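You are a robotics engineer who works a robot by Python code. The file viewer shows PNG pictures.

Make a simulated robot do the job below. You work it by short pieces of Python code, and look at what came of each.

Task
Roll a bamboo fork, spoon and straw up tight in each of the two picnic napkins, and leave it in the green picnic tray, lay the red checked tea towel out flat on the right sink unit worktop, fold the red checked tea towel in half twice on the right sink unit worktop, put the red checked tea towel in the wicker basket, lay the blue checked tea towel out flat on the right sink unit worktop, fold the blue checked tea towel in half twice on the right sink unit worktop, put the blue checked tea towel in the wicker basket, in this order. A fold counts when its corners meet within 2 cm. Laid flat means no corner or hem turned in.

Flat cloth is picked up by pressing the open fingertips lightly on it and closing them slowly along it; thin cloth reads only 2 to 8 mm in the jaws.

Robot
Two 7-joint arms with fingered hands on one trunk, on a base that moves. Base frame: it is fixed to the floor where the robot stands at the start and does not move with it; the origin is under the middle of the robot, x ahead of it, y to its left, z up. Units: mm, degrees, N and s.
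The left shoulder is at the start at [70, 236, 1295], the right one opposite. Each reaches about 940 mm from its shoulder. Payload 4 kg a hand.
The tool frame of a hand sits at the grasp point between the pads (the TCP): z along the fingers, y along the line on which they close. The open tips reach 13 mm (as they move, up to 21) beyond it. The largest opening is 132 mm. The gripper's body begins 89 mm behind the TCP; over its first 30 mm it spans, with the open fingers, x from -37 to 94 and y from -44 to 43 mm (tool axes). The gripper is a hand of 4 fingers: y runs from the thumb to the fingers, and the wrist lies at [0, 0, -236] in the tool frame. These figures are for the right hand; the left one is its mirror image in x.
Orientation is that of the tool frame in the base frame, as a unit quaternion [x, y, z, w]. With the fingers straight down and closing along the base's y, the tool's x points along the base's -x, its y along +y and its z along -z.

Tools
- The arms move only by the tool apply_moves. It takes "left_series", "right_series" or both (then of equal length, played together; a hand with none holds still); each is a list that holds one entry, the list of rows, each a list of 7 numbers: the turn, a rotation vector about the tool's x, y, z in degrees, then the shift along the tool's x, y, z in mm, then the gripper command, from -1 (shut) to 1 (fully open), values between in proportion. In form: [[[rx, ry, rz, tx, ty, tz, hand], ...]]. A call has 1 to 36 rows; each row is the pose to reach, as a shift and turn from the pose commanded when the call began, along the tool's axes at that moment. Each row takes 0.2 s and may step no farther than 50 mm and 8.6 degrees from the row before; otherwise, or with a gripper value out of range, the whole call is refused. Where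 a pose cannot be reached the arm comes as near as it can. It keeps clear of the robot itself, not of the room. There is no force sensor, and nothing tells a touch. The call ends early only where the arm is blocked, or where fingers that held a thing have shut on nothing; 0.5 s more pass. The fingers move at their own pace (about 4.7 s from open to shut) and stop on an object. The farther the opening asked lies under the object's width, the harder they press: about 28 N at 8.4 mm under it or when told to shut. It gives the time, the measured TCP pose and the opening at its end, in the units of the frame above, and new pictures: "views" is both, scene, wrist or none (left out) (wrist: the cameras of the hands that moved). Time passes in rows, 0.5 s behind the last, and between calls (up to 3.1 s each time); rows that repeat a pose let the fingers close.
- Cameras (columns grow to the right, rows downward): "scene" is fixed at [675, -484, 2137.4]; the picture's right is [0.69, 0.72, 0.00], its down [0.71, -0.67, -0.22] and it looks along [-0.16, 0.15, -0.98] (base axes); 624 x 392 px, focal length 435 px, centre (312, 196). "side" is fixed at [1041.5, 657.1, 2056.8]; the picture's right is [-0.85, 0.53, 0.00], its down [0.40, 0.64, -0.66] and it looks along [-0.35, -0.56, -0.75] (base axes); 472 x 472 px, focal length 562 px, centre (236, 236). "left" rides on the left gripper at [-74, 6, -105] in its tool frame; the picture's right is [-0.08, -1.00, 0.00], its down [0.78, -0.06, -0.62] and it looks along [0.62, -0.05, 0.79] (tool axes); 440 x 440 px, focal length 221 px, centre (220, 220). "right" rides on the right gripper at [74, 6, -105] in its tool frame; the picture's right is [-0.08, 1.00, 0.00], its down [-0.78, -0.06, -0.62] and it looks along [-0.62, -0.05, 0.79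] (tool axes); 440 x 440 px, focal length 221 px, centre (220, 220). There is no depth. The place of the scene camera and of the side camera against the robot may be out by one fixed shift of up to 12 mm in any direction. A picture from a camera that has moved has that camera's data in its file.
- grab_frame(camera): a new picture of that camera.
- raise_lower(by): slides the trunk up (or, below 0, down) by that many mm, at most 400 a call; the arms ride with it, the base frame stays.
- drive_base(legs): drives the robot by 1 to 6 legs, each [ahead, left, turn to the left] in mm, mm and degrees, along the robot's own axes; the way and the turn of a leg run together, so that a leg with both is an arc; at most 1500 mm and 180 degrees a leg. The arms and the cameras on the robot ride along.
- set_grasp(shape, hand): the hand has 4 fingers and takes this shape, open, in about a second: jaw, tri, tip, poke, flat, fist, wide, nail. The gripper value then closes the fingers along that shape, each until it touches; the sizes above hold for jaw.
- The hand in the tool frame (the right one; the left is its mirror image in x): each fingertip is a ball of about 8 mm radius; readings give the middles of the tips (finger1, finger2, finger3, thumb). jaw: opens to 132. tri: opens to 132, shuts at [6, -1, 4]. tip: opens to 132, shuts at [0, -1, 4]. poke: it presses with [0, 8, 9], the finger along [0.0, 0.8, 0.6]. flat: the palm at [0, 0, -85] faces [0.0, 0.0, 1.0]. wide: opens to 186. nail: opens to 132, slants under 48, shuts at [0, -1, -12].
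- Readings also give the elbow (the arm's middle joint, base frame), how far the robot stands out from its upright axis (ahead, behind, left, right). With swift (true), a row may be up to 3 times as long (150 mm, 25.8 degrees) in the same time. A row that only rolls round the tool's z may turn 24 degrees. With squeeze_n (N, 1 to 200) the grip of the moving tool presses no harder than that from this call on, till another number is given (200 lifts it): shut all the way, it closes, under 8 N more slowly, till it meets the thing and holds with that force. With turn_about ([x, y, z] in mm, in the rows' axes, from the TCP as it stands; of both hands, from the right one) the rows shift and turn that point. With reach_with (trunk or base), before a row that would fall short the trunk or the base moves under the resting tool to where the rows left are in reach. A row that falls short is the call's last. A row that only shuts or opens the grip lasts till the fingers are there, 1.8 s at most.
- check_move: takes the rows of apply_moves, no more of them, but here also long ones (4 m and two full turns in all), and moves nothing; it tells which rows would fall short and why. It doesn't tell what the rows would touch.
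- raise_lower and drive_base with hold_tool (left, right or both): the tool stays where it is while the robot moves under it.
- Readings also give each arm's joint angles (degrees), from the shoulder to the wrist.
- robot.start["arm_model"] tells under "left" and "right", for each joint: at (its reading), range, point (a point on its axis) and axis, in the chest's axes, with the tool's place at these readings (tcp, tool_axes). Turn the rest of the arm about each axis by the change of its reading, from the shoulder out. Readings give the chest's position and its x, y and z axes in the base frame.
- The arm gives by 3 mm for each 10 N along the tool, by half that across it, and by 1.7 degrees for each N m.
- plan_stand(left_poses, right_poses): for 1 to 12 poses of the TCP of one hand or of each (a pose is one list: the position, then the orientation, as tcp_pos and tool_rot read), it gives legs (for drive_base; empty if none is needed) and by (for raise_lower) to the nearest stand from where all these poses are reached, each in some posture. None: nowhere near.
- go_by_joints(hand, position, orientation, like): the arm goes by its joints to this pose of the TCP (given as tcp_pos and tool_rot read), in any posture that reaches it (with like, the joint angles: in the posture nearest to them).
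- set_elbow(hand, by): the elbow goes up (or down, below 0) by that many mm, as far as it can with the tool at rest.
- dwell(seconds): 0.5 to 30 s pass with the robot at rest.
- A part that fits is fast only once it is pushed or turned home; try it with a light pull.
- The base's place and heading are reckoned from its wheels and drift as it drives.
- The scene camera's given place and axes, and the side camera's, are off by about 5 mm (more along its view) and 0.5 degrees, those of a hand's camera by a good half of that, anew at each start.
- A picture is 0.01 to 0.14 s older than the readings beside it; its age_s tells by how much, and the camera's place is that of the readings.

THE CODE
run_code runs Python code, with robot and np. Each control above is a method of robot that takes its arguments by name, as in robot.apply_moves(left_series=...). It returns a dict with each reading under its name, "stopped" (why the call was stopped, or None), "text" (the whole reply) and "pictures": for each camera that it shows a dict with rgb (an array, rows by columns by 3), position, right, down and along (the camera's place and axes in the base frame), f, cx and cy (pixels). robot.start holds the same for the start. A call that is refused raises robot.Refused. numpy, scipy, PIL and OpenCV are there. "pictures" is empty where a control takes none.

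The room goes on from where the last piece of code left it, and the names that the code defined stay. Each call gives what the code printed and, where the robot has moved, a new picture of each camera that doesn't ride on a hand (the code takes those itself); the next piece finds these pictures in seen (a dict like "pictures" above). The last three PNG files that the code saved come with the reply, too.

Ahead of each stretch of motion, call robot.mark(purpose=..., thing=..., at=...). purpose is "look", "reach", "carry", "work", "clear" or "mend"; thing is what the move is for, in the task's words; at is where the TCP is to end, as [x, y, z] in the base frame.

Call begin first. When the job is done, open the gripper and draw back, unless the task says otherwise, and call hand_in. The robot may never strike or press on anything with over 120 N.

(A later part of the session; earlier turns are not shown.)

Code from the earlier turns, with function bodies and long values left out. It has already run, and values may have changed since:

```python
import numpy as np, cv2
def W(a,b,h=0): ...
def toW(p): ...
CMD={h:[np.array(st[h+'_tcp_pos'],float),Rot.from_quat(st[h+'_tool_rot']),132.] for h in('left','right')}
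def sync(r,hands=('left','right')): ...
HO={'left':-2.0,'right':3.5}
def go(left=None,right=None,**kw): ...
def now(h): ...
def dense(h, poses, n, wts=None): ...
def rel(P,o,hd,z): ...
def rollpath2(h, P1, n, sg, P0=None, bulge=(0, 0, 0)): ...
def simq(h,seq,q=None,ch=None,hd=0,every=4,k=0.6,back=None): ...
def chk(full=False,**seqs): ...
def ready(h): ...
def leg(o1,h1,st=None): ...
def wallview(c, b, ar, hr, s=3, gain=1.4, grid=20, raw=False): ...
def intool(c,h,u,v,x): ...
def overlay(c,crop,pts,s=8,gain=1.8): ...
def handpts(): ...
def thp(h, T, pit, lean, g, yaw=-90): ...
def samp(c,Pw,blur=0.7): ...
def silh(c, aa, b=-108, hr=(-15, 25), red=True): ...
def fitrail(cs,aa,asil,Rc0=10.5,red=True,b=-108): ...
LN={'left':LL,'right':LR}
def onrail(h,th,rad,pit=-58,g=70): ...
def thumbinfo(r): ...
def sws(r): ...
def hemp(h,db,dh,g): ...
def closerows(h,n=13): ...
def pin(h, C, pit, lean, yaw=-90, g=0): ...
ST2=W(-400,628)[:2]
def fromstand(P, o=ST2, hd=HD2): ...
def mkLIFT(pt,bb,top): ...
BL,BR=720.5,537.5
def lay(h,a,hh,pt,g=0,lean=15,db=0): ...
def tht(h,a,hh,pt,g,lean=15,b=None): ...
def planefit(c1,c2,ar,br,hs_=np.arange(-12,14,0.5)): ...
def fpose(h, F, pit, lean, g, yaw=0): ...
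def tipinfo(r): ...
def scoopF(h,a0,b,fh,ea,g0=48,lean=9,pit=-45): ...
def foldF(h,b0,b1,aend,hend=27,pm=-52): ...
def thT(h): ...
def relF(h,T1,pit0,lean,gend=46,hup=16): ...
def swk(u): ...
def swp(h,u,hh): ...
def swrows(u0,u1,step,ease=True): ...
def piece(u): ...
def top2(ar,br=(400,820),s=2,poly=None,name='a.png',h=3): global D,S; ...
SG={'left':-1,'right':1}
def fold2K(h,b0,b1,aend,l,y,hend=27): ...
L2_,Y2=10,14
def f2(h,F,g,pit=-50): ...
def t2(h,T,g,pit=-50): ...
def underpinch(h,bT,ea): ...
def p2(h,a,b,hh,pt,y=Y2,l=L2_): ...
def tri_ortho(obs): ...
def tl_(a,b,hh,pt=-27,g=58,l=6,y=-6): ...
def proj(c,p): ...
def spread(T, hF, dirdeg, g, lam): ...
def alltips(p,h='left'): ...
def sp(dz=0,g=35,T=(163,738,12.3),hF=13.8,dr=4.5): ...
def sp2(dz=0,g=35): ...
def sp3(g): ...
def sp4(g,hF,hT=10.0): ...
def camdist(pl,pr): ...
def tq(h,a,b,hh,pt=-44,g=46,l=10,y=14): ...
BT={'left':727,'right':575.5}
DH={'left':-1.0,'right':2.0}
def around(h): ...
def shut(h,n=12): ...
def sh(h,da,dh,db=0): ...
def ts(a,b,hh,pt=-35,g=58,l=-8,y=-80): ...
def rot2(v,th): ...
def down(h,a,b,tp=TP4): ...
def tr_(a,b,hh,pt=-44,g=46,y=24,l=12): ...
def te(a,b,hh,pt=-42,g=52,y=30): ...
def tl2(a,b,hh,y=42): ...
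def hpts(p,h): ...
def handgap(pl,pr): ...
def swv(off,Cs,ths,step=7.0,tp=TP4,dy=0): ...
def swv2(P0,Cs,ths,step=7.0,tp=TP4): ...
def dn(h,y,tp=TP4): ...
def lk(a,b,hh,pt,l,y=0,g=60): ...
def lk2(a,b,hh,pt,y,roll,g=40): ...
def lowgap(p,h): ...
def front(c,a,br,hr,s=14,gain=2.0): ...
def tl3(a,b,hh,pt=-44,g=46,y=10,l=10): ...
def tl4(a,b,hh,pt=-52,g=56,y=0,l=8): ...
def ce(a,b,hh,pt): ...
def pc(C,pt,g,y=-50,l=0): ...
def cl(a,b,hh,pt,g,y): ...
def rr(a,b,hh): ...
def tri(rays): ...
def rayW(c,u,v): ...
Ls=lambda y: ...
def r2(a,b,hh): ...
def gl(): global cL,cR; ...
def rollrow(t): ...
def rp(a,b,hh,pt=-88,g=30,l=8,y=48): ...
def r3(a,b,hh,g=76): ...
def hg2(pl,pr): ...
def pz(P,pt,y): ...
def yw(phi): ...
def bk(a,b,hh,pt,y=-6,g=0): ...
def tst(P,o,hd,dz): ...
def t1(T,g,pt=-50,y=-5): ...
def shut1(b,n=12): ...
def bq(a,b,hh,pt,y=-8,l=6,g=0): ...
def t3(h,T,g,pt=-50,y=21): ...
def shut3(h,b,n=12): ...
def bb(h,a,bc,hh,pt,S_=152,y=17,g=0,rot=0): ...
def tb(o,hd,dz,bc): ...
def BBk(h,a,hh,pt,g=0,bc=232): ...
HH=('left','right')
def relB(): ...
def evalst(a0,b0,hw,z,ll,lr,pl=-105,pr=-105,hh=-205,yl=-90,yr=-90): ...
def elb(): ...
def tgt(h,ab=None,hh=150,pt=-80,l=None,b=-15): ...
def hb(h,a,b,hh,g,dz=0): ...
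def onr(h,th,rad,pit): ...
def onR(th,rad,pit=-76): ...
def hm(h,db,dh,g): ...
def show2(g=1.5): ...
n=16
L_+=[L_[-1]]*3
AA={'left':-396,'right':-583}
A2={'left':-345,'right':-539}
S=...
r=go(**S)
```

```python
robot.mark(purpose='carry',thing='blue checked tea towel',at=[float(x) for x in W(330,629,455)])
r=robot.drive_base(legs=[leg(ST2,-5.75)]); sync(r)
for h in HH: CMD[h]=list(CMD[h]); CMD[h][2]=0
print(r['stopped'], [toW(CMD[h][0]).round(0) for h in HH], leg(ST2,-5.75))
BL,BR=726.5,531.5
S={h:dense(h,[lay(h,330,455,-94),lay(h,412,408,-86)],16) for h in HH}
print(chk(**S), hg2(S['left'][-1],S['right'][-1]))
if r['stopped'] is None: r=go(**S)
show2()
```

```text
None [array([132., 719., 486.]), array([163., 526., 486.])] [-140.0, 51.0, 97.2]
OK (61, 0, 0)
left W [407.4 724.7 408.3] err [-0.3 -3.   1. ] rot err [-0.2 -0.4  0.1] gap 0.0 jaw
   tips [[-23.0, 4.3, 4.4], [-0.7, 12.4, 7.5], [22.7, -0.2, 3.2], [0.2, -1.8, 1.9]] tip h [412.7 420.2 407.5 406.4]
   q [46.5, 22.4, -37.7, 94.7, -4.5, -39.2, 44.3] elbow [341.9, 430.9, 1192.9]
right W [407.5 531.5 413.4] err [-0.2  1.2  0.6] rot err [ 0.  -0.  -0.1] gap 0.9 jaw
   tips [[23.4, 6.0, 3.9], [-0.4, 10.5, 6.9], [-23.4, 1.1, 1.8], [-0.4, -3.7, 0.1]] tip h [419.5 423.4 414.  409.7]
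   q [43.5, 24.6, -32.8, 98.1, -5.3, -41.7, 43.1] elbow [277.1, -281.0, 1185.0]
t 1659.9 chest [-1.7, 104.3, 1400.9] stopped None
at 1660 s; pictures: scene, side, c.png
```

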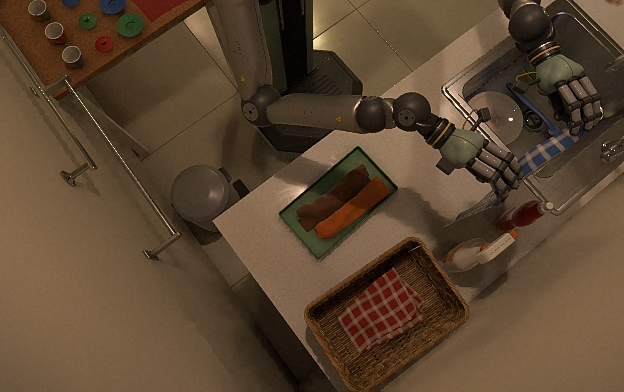

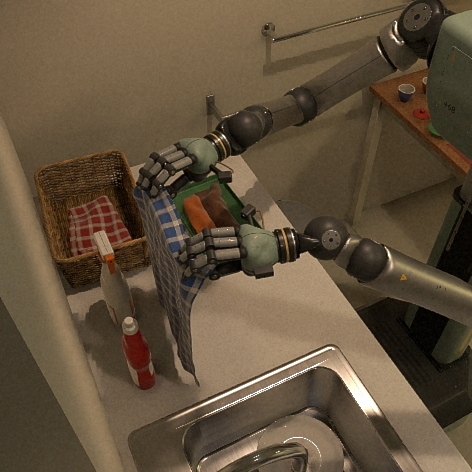

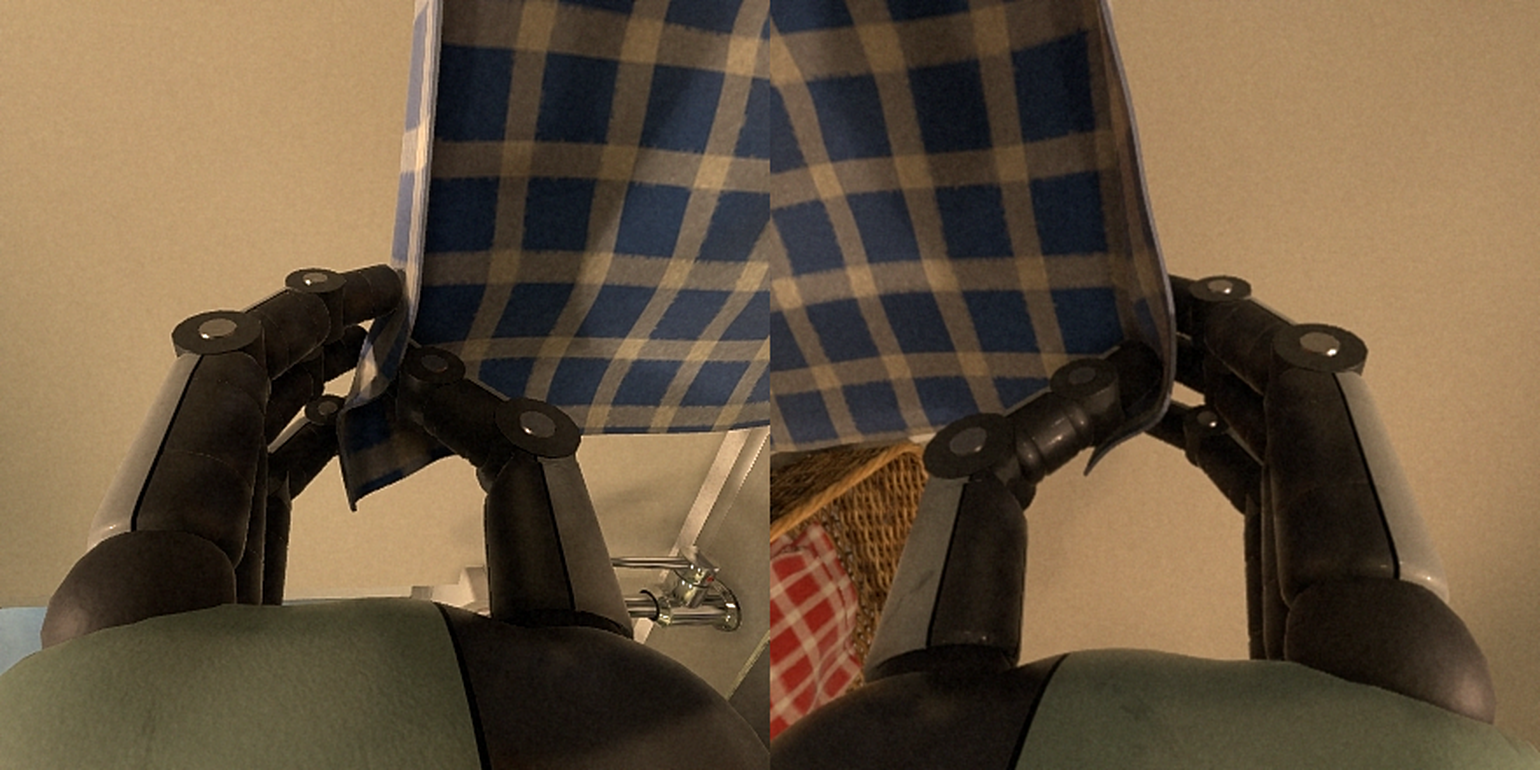

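```python
robot.mark(purpose='carry',thing='blue checked tea towel',at=[float(x) for x in W(48,629,36)])
S={h:dense(h,[lay(h,392,372,-82),lay(h,335,325,-77),lay(h,255,245,-71),lay(h,160,145,-65),lay(h,90,72,-59)],30) for h in HH}
print(chk(**S), hg2(S['left'][-1],S['right'][-1]))
r=go(**S)
top2((-40,520),(440,820),2)
```

```text
OK (61, 0, 0)
left W [ 86.7 726.   75. ] err [-0.1 -1.6  1.9] rot err [-0.1 -0.3  0.1] gap 0.0 jaw
   tips [[-23.0, 4.3, 4.4], [-0.7, 12.4, 7.5], [22.7, -0.2, 3.2], [0.3, -1.4, 0.7]] tip h [79.6 82.  70.2 73.4]
   q [0.4, 39.4, -54.9, 124.0, 29.1, -42.8, 30.6] elbow [113.0, 534.1, 1116.1]
right W [ 87.1 531.3  79.3] err [0.3 1.  0.7] rot err [-0.  -0.1 -0.2] gap 0.9 jaw
   tips [[23.4, 6.0, 3.9], [-0.4, 10.5, 6.9], [-23.4, 1.1, 1.8], [-0.4, -3.7, 0.1]] tip h [85.6 84.8 76.3 76. ]
   q [-5.1, 39.1, -49.8, 126.2, 31.3, -42.8, 27.2] elbow [26.0, -335.0, 1114.8]
t 1667.0 chest [-6.0, 104.8, 1400.1] stopped None
at 1667 s; pictures: scene, side, a.png
```

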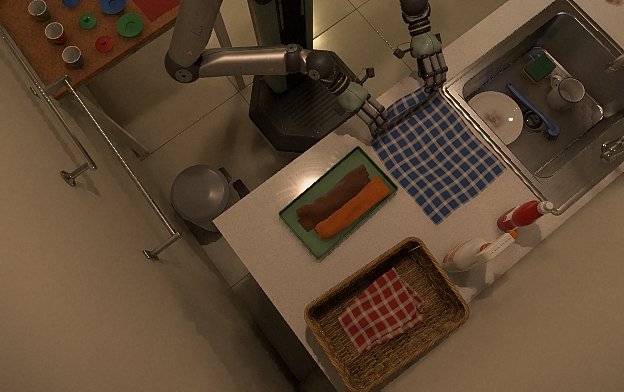

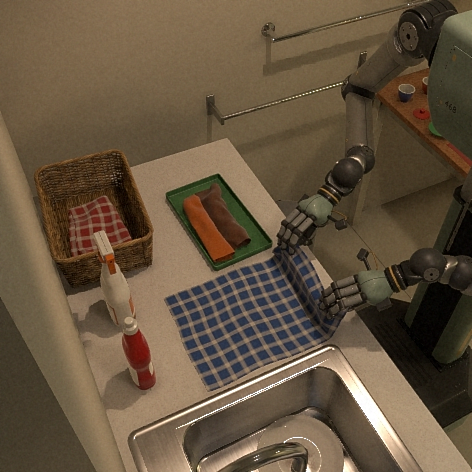

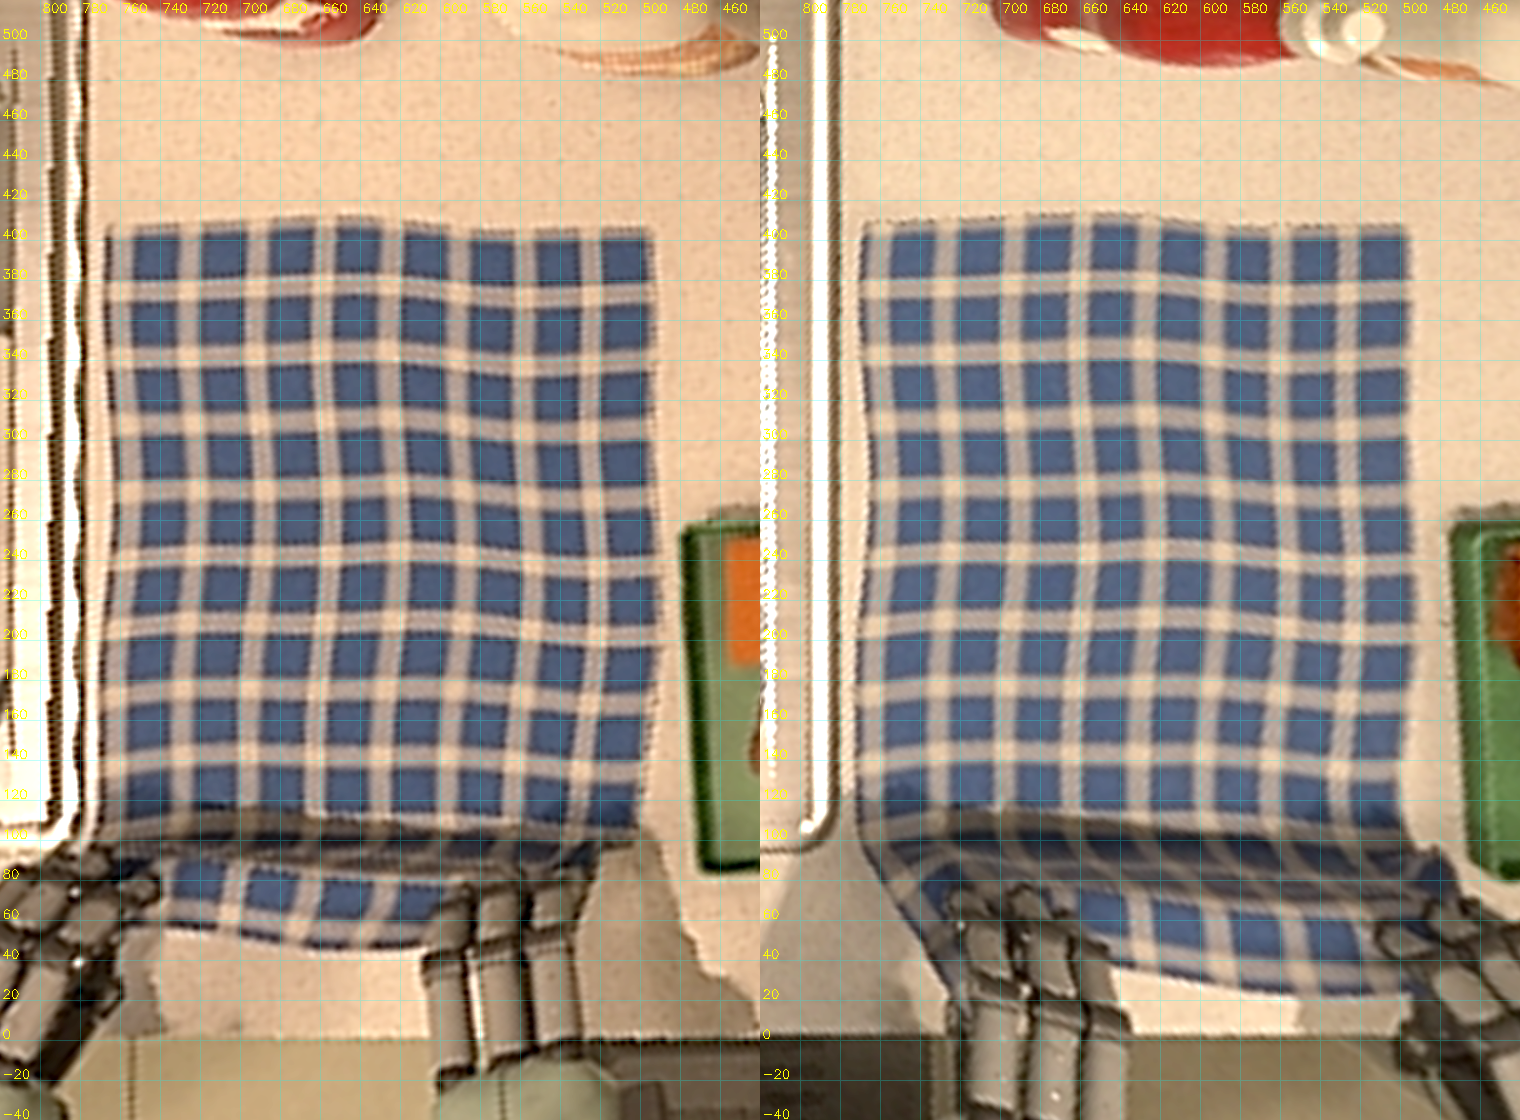

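```python
S={h:dense(h,[lay(h,48,36,-53)],7) for h in HH}
r=go(**S)
robot.mark(purpose='clear',thing='blue checked tea towel',at=[float(x) for x in W(-25,629,50)])
print([np.array(alltips(CMD[h],h)).round(0).tolist() if False else None for h in HH])
tipinfo(r)
S={h:dense(h,[tht(h,42,28,-51,14),tht(h,32,21,-49,30),tht(h,12,17,-47,44),tht(h,-28,17,-45,52)],16) for h in HH}
print(chk(**S), hg2(S['left'][-1],S['right'][-1]), [min(lowgap(p,h) for p in S[h]) for h in HH])
r=go(**S)
top2((-60,460),(440,820),2)
show2()
```

```text
left W [ 44.8 726.3  39. ] err [-0.4 -1.3  1.6] rot err [-0.1 -0.4  0.1] gap 0.0 jaw
   tips [[-23.0, 4.3, 4.4], [-0.7, 12.4, 7.5], [22.7, -0.2, 3.2], [0.3, -1.4, 0.7]] tip h [43.5 44.7 33.4 37.4]
   q [-2.9, 40.9, -57.1, 124.5, 29.7, -44.0, 32.4] elbow [96.2, 541.9, 1120.9]
right W [ 45.  531.7  43.6] err [-0.2  1.3  0.7] rot err [-0.2 -0.1 -0. ] gap 0.9 jaw
   tips [[23.4, 6.0, 3.9], [-0.4, 10.5, 6.9], [-23.4, 1.1, 1.8], [-0.4, -3.7, 0.1]] tip h [49.8 47.9 39.8 40.5]
   q [-9.4, 39.7, -51.3, 126.5, 32.1, -43.5, 28.0] elbow [3.9, -335.2, 1118.9]
t 1668.9 chest [-6.3, 105.1, 1400.9] stopped None
[None, None]
left [[45.8, 703.0, 43.5], [57.8, 723.7, 44.7], [51.9, 747.4, 33.4], [44.5, 726.4, 37.4]] gap 0.0 
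    tool [[-23.0, 4.3, 4.4], [-0.7, 12.4, 7.5], [22.7, -0.2, 3.2], [0.3, -1.4, 0.7]] err [-0.4 -1.3  1.6]
right [[46.7, 555.3, 49.8], [56.7, 533.1, 47.9], [51.8, 509.5, 39.8], [42.9, 531.3, 40.5]] gap 0.9 
    tool [[23.4, 6.0, 3.9], [-0.4, 10.5, 6.9], [-23.4, 1.1, 1.8], [-0.4, -3.7, 0.1]] err [-0.2  1.3  0.7]
OK (61, 0, 0) [6, 11]
left W [ -5.7 727.9  43.6] err [-0.4  0.4  0.4] rot err [-0.   0.1  0.1] gap 50.6 jaw
   tips [[-23.1, 34.0, 6.1], [0.9, 33.7, 6.2], [23.0, 34.4, 4.4], [-0.1, -34.2, 4.0]] tip h [67.7 63.1 60.8 16.7]
   q [-6.7, 43.0, -57.2, 132.0, 30.1, -53.2, 32.3] elbow [80.0, 553.0, 1129.2]
right W [ -5.  531.2  48.8] err [0.2 0.7 0.1] rot err [-0.1  0.1  0.3] gap 50.4 jaw
   tips [[23.5, 32.9, 5.0], [0.9, 33.1, 5.7], [-23.5, 32.5, 5.2], [0.3, -34.9, 4.2]] tip h [73.1 68.5 63.9 21.3]
   q [-12.5, 42.3, -52.4, 134.0, 33.2, -52.6, 28.5] elbow [-10.9, -346.9, 1130.0]
t 1672.6 chest [-6.3, 105.1, 1401.0] stopped None
at 1673 s; pictures: scene, side, a.png, c.png
```

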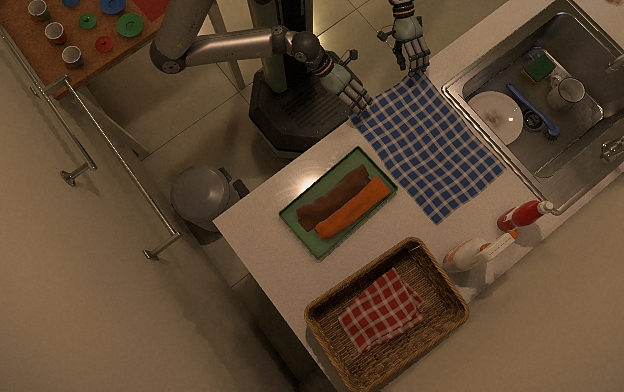

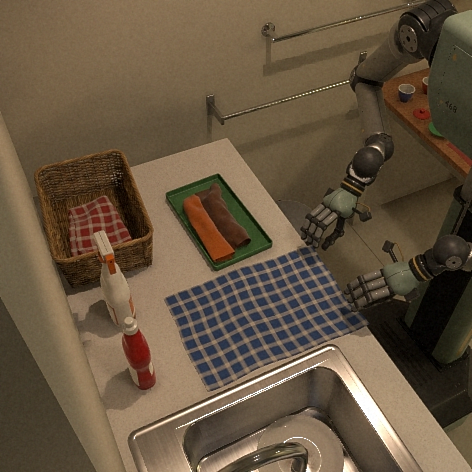

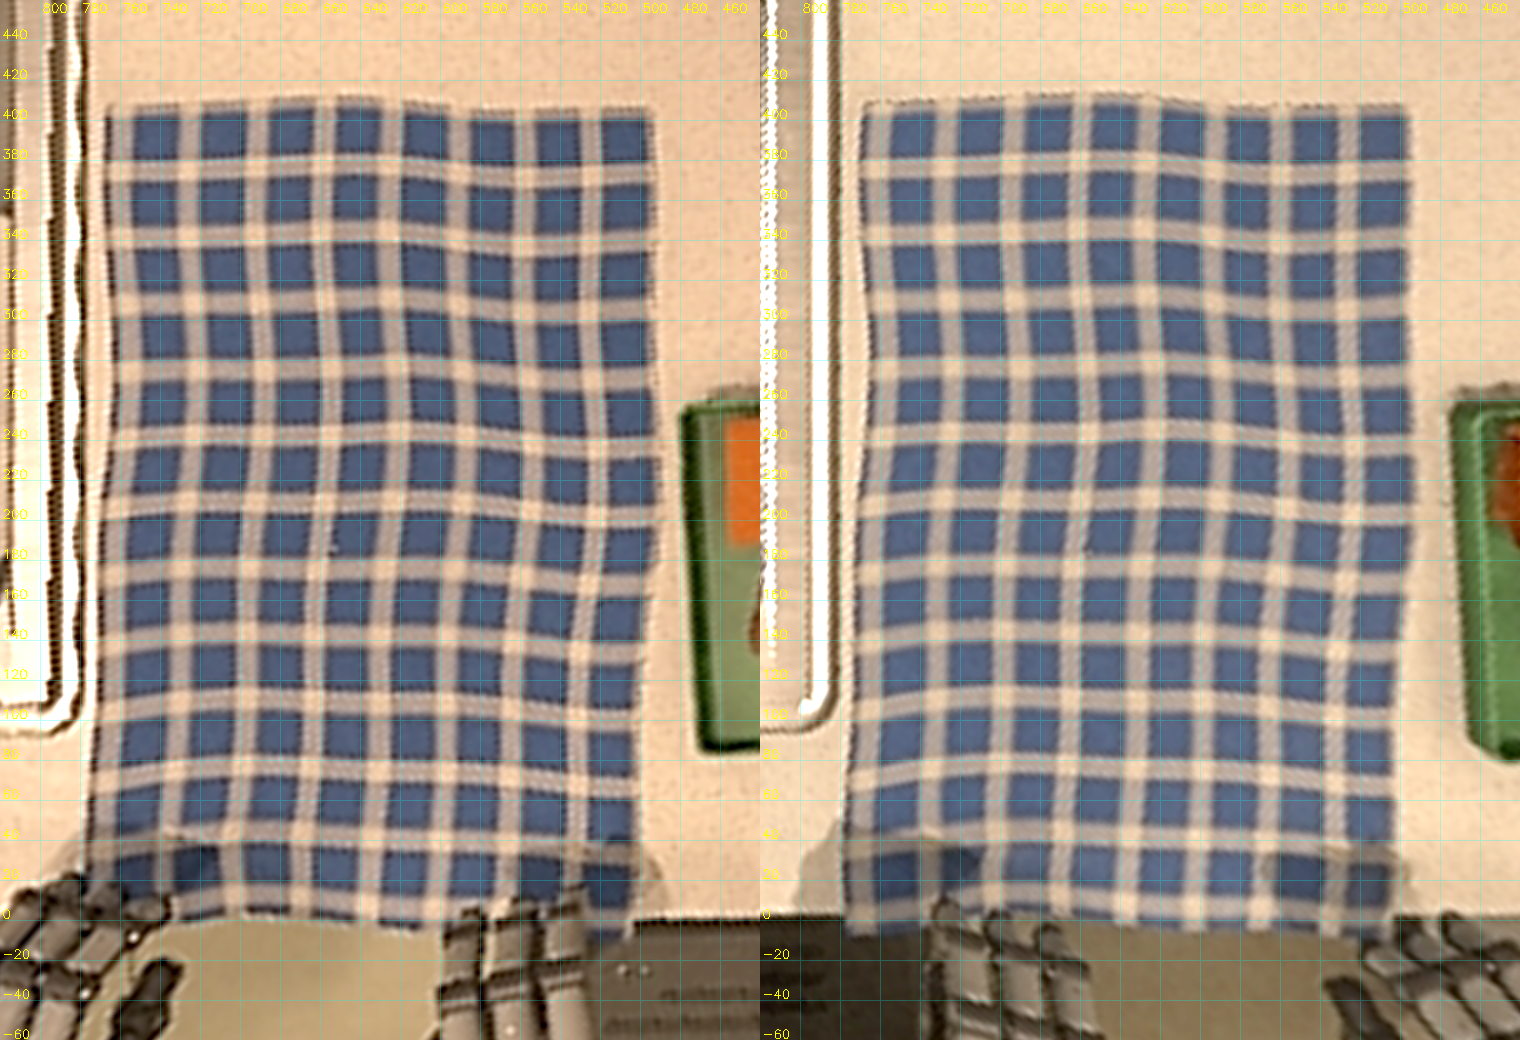

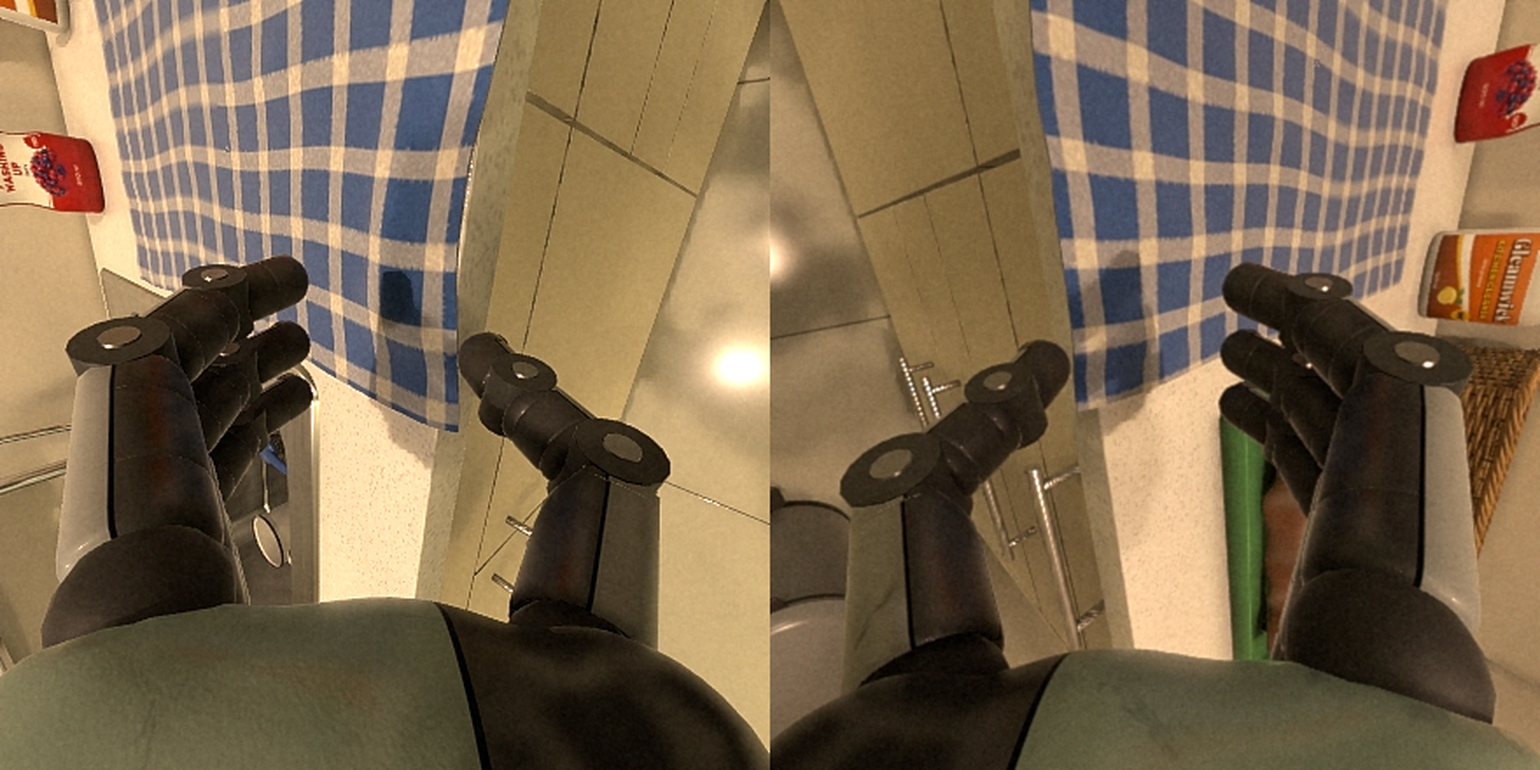

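```python
r=robot.dwell(seconds=2)
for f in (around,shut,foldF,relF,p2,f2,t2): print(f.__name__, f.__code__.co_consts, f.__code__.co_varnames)
print(BT,DH,HO,L2_,Y2,SG)
import dis,io
for f in (around,shut,foldF,relF):
    print('---',f.__name__)
    print(' '.join(str(i.argrepr if i.argrepr else i.opname.replace('BINARY_','').replace('BUILD_','B')[:6]) for i in dis.get_instructions(f) if i.opname not in('CACHE','PRECALL','PUSH_NULL','RESUME')))
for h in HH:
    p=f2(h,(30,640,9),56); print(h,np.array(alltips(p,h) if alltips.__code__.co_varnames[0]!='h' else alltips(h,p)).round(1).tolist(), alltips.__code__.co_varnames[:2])
```

```text
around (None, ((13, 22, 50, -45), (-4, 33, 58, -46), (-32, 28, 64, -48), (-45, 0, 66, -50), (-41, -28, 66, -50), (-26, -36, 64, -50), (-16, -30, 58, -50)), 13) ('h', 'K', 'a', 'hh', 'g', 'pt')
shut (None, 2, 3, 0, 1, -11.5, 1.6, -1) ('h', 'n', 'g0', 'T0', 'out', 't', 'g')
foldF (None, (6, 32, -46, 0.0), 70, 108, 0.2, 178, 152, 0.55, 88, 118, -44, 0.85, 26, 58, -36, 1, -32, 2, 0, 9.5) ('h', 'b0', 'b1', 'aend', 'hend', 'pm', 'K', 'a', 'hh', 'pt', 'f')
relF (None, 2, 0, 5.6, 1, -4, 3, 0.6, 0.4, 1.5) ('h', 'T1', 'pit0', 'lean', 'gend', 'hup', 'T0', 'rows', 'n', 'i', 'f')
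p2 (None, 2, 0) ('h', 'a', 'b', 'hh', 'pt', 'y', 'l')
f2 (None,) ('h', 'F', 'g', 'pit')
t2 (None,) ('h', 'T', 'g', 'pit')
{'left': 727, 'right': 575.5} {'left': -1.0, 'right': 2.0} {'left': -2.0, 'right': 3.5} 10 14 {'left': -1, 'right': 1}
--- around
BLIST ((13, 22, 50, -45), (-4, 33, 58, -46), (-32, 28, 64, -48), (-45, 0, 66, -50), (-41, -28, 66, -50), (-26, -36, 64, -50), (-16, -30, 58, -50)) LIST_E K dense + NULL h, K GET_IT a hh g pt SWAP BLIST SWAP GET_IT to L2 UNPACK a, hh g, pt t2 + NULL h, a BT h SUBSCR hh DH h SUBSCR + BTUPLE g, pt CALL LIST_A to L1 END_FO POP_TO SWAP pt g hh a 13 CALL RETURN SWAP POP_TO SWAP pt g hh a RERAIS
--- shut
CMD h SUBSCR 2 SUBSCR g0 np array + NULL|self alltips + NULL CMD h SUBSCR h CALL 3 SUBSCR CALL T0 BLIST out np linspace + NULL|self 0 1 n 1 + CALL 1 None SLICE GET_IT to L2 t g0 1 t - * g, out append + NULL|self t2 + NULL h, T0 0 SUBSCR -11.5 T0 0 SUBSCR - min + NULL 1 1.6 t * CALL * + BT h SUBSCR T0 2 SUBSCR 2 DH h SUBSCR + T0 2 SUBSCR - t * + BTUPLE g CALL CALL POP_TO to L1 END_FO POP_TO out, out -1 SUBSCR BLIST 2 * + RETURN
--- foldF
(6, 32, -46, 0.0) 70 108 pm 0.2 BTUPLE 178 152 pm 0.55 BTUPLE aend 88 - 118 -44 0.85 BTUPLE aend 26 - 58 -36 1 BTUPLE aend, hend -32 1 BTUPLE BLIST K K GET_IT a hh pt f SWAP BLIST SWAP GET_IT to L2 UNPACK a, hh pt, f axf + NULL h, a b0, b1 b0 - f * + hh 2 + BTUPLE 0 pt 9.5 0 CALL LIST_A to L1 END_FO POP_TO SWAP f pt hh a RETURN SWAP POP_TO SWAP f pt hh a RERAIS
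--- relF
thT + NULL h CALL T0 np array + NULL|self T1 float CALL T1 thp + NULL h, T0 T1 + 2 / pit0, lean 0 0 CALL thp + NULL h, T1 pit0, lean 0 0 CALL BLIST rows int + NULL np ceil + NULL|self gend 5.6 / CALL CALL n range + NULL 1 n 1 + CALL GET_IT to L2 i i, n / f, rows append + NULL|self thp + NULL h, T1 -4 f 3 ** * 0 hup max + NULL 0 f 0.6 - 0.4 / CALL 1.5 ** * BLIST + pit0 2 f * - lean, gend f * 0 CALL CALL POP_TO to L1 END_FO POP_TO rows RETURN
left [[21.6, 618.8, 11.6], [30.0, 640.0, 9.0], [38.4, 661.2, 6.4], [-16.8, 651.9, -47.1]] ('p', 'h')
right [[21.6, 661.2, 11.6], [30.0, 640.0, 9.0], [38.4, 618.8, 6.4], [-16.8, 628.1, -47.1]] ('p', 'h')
at 1675 s; pictures: scene, side
```

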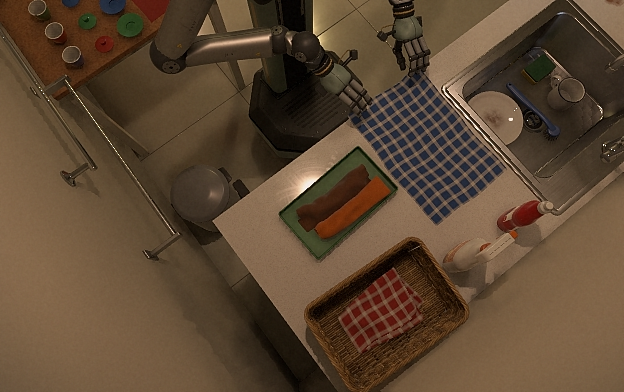

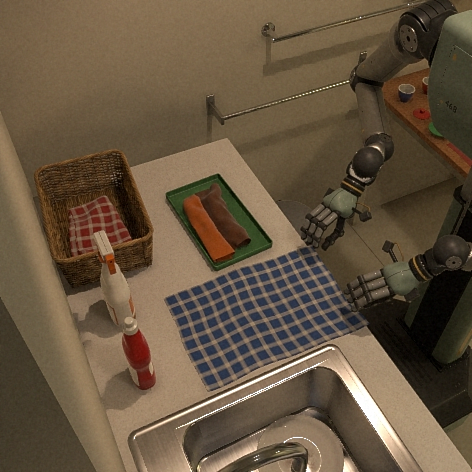

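```python
B1={'left':735,'right':545}
robot.mark(purpose='reach',thing='blue checked tea towel',at=[float(x) for x in W(0,640,5)])
def f1(h,a,hh,g): return fpose(h,(a,B1[h],hh),-45,0,g,SG[h]*12)
def t1(h,a,hh,g,db=0): return thp(h,(a,B1[h]+db,hh),-45,0,g,SG[h]*12)
for h in HH: print(np.array(alltips(f1(h,34,9,62),h)).round(1).tolist())
FH={'left':8.6,'right':10.0}; DR={'left':18,'right':15}
S={}
for h in HH:
    S[h]=dense(h,[t1(h,-33,-12,60),f1(h,36,22,62)],8)
    S[h]+=[f1(h,36,FH[h]+6,62),f1(h,36,FH[h]+2,62),f1(h,36,FH[h],62),f1(h,36,FH[h],62)]
    S[h]+=[f1(h,36-DR[h]*u,FH[h],62) for u in np.linspace(0,1,8)[1:]]
print(chk(**S), hg2(S['left'][-1],S['right'][-1]))
r=go(**S)
top2((-60,460),(440,820),2)
show2(1.1)
```

```text
[[29.2, 712.5, 9.0], [34.0, 735.0, 9.0], [38.8, 757.5, 9.0], [-22.0, 746.9, -46.9]]
[[29.2, 567.5, 9.0], [34.0, 545.0, 9.0], [38.8, 522.5, 9.0], [-22.0, 533.1, -46.9]]
OK (39, 0, 0)
left W [-13.3 741.8 -14.6] err [-0.9  0.3  0.8] rot err [-0.   0.1 -0. ] gap 61.6 jaw
   tips [[-23.1, 38.9, 6.0], [0.0, 38.3, 4.7], [22.9, 39.9, 4.1], [-1.1, -39.9, 4.3]] tip h [  8.7   9.2  10.7 -45.9]
   q [-7.2, 38.2, -62.3, 123.0, 43.2, -49.5, 14.9] elbow [70.9, 529.1, 1112.0]
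right W [ -9.4 538.7 -12.4] err [0.  0.1 1.6] rot err [-0.3 -0.2  0.1] gap 60.9 jaw
   tips [[22.9, 38.9, 5.5], [0.0, 38.0, 5.4], [-22.6, 39.3, 4.8], [0.6, -40.3, 4.4]] tip h [ 11.4  10.8  12.2 -44.1]
   q [-11.9, 32.4, -58.4, 122.6, 48.6, -48.2, 6.5] elbow [-14.0, -295.1, 1097.1]
t 1678.9 chest [-7.0, 105.1, 1401.1] stopped None
at 1679 s; pictures: scene, side, a.png, c.png
```

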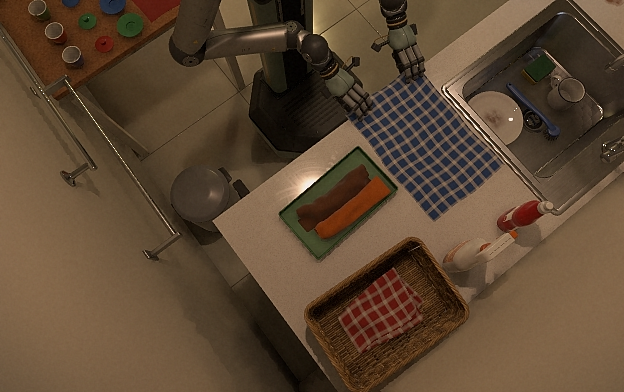

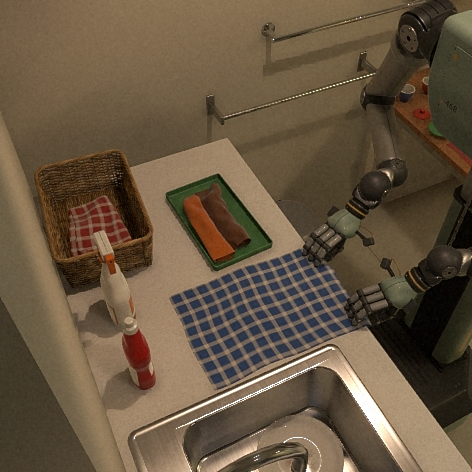

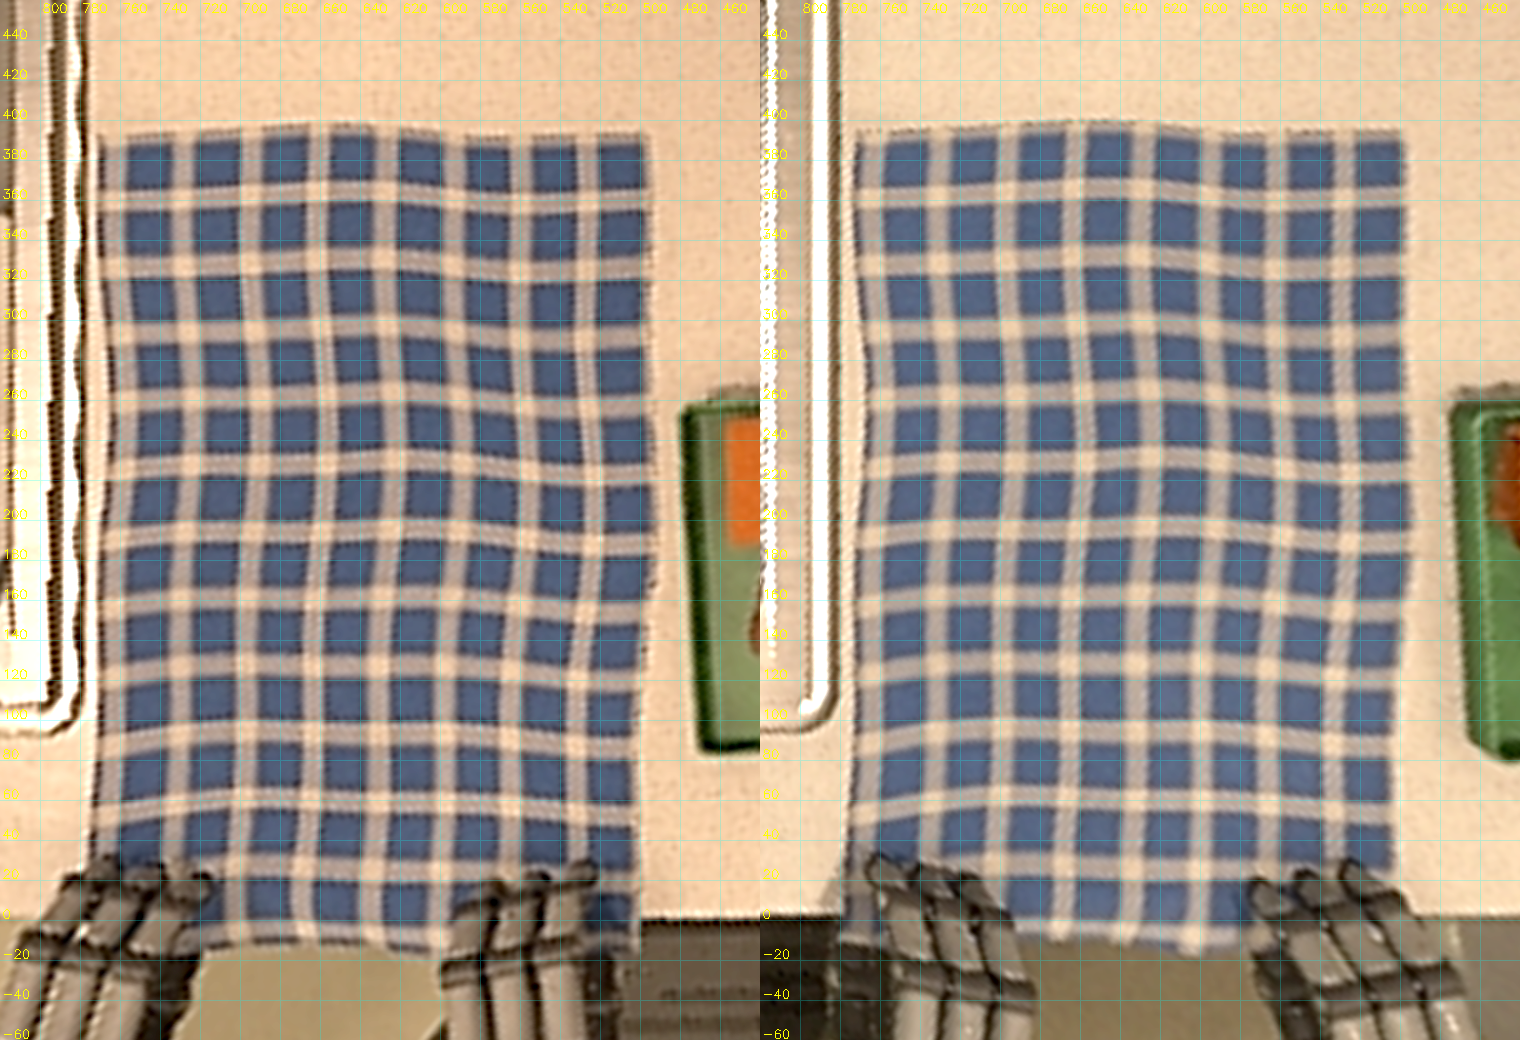

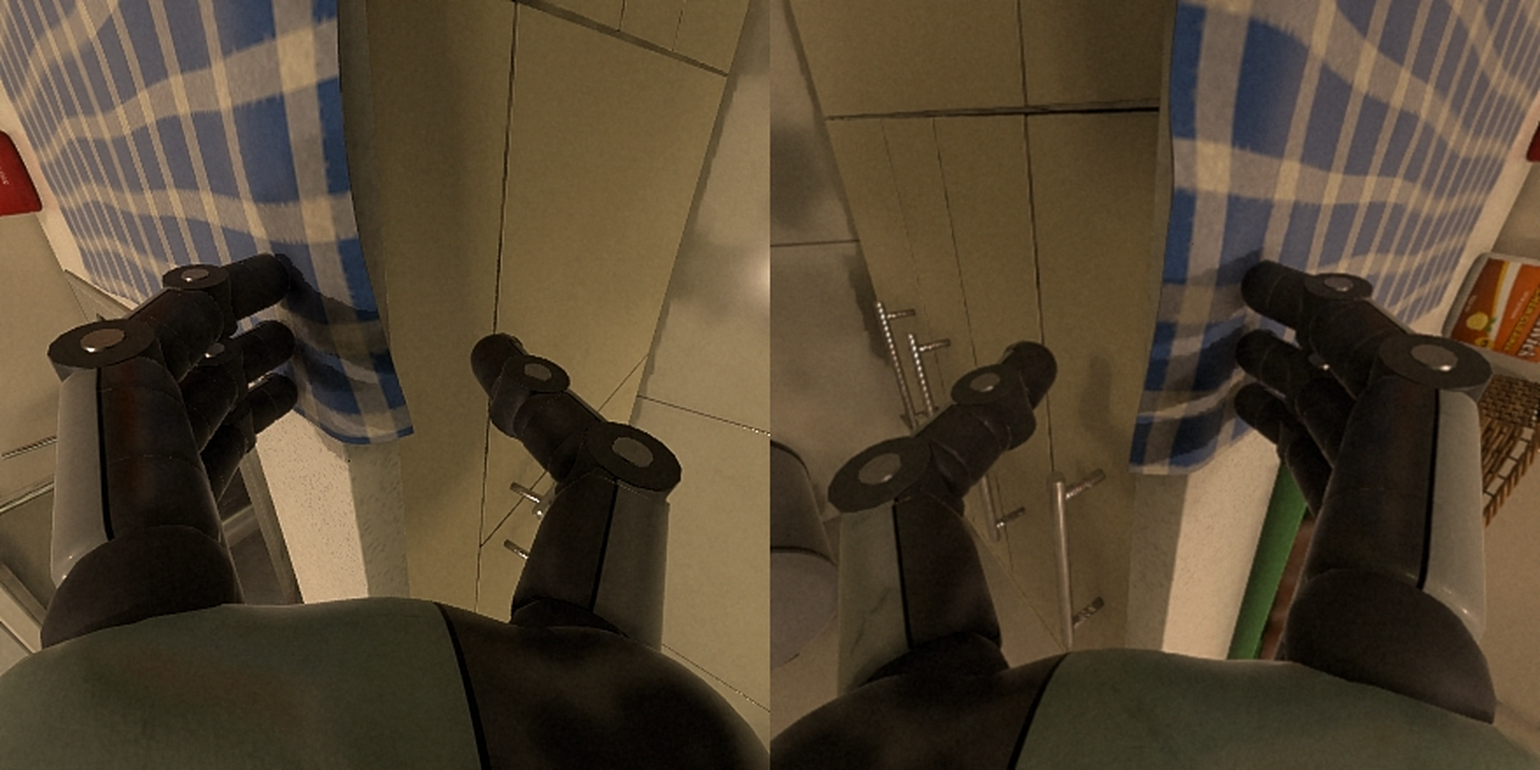

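```python
robot.mark(purpose='reach',thing='blue checked tea towel',at=[float(x) for x in W(0,640,15)])
A0={'left':18,'right':21}; A1={'left':12,'right':16}
S={}
for h in HH:
    db=-SG[h]*3; d=DH[h]
    S[h]=[f1(h,A0[h]+(A1[h]-A0[h])*u,FH[h],62) for u in (0.33,0.66,1,1)]
    S[h]+=[t1(h,-42,-42+d,64,-SG[h]*11),t1(h,-33,-38+d,64,-SG[h]*8),t1(h,-21,-36+d,63,db),t1(h,-12,-32+d,58,db)]
    for u in np.linspace(0,1,13)[1:]:
        S[h].append(t1(h,np.interp(u,[0,0.7,1],[-11.5,-10.5,-5]),np.interp(u,[0,0.7,1],[-32,0,9])+d,58*(1-u),db))
    S[h]+=[S[h][-1]]*3
print(chk(**S), hg2(S['left'][-1],S['right'][-1]))
r=go(**S)
if r: tipinfo(r)
top2((-60,460),(440,820),2)
show2(1.1)
```

```text
OK (31, 0, 0)
left W [ -1.7 737.5  18.2] err [-0.9  0.4  0.3] rot err [ 0.2 -0.  -0.2] gap 11.9 jaw
   tips [[-23.7, 9.1, 4.0], [-0.5, 8.1, 4.3], [22.7, 7.7, 4.6], [0.3, -14.9, 2.6]] tip h [21.8 20.9 20.3  5.9]
   q [-5.0, 37.4, -62.1, 127.4, 46.3, -55.2, 10.3] elbow [81.9, 524.0, 1108.1]
right W [ -0.8 543.3  20.9] err [0.  0.5 0. ] rot err [-0.1 -0.2  0. ] gap 1.1 jaw
   tips [[22.5, 3.2, 2.4], [-0.5, 12.5, 6.2], [-23.7, 1.4, 2.7], [-0.2, -3.2, 0.9]] tip h [21.4 25.4 20.  18. ]
   q [-10.9, 30.1, -57.8, 127.3, 54.0, -53.2, -2.0] elbow [-8.9, -283.1, 1088.8]
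t 1689.5 chest [-6.9, 105.1, 1400.0] stopped None
left [[2.5, 712.4, 21.8], [6.8, 735.2, 20.9], [11.5, 758.0, 20.3], [-10.2, 739.6, 5.9]] gap 11.9 
    tool [[-23.7, 9.1, 4.0], [-0.5, 8.1, 4.3], [22.7, 7.7, 4.6], [0.3, -14.9, 2.6]] err [-0.9  0.4  0.3]
right [[-1.6, 566.2, 21.4], [12.2, 545.6, 25.4], [6.9, 520.8, 20.0], [-2.4, 542.8, 18.0]] gap 1.1 
    tool [[22.5, 3.2, 2.4], [-0.5, 12.5, 6.2], [-23.7, 1.4, 2.7], [-0.2, -3.2, 0.9]] err [0.  0.5 0. ]
at 1692 s; pictures: scene, side, a.png, c.png
```

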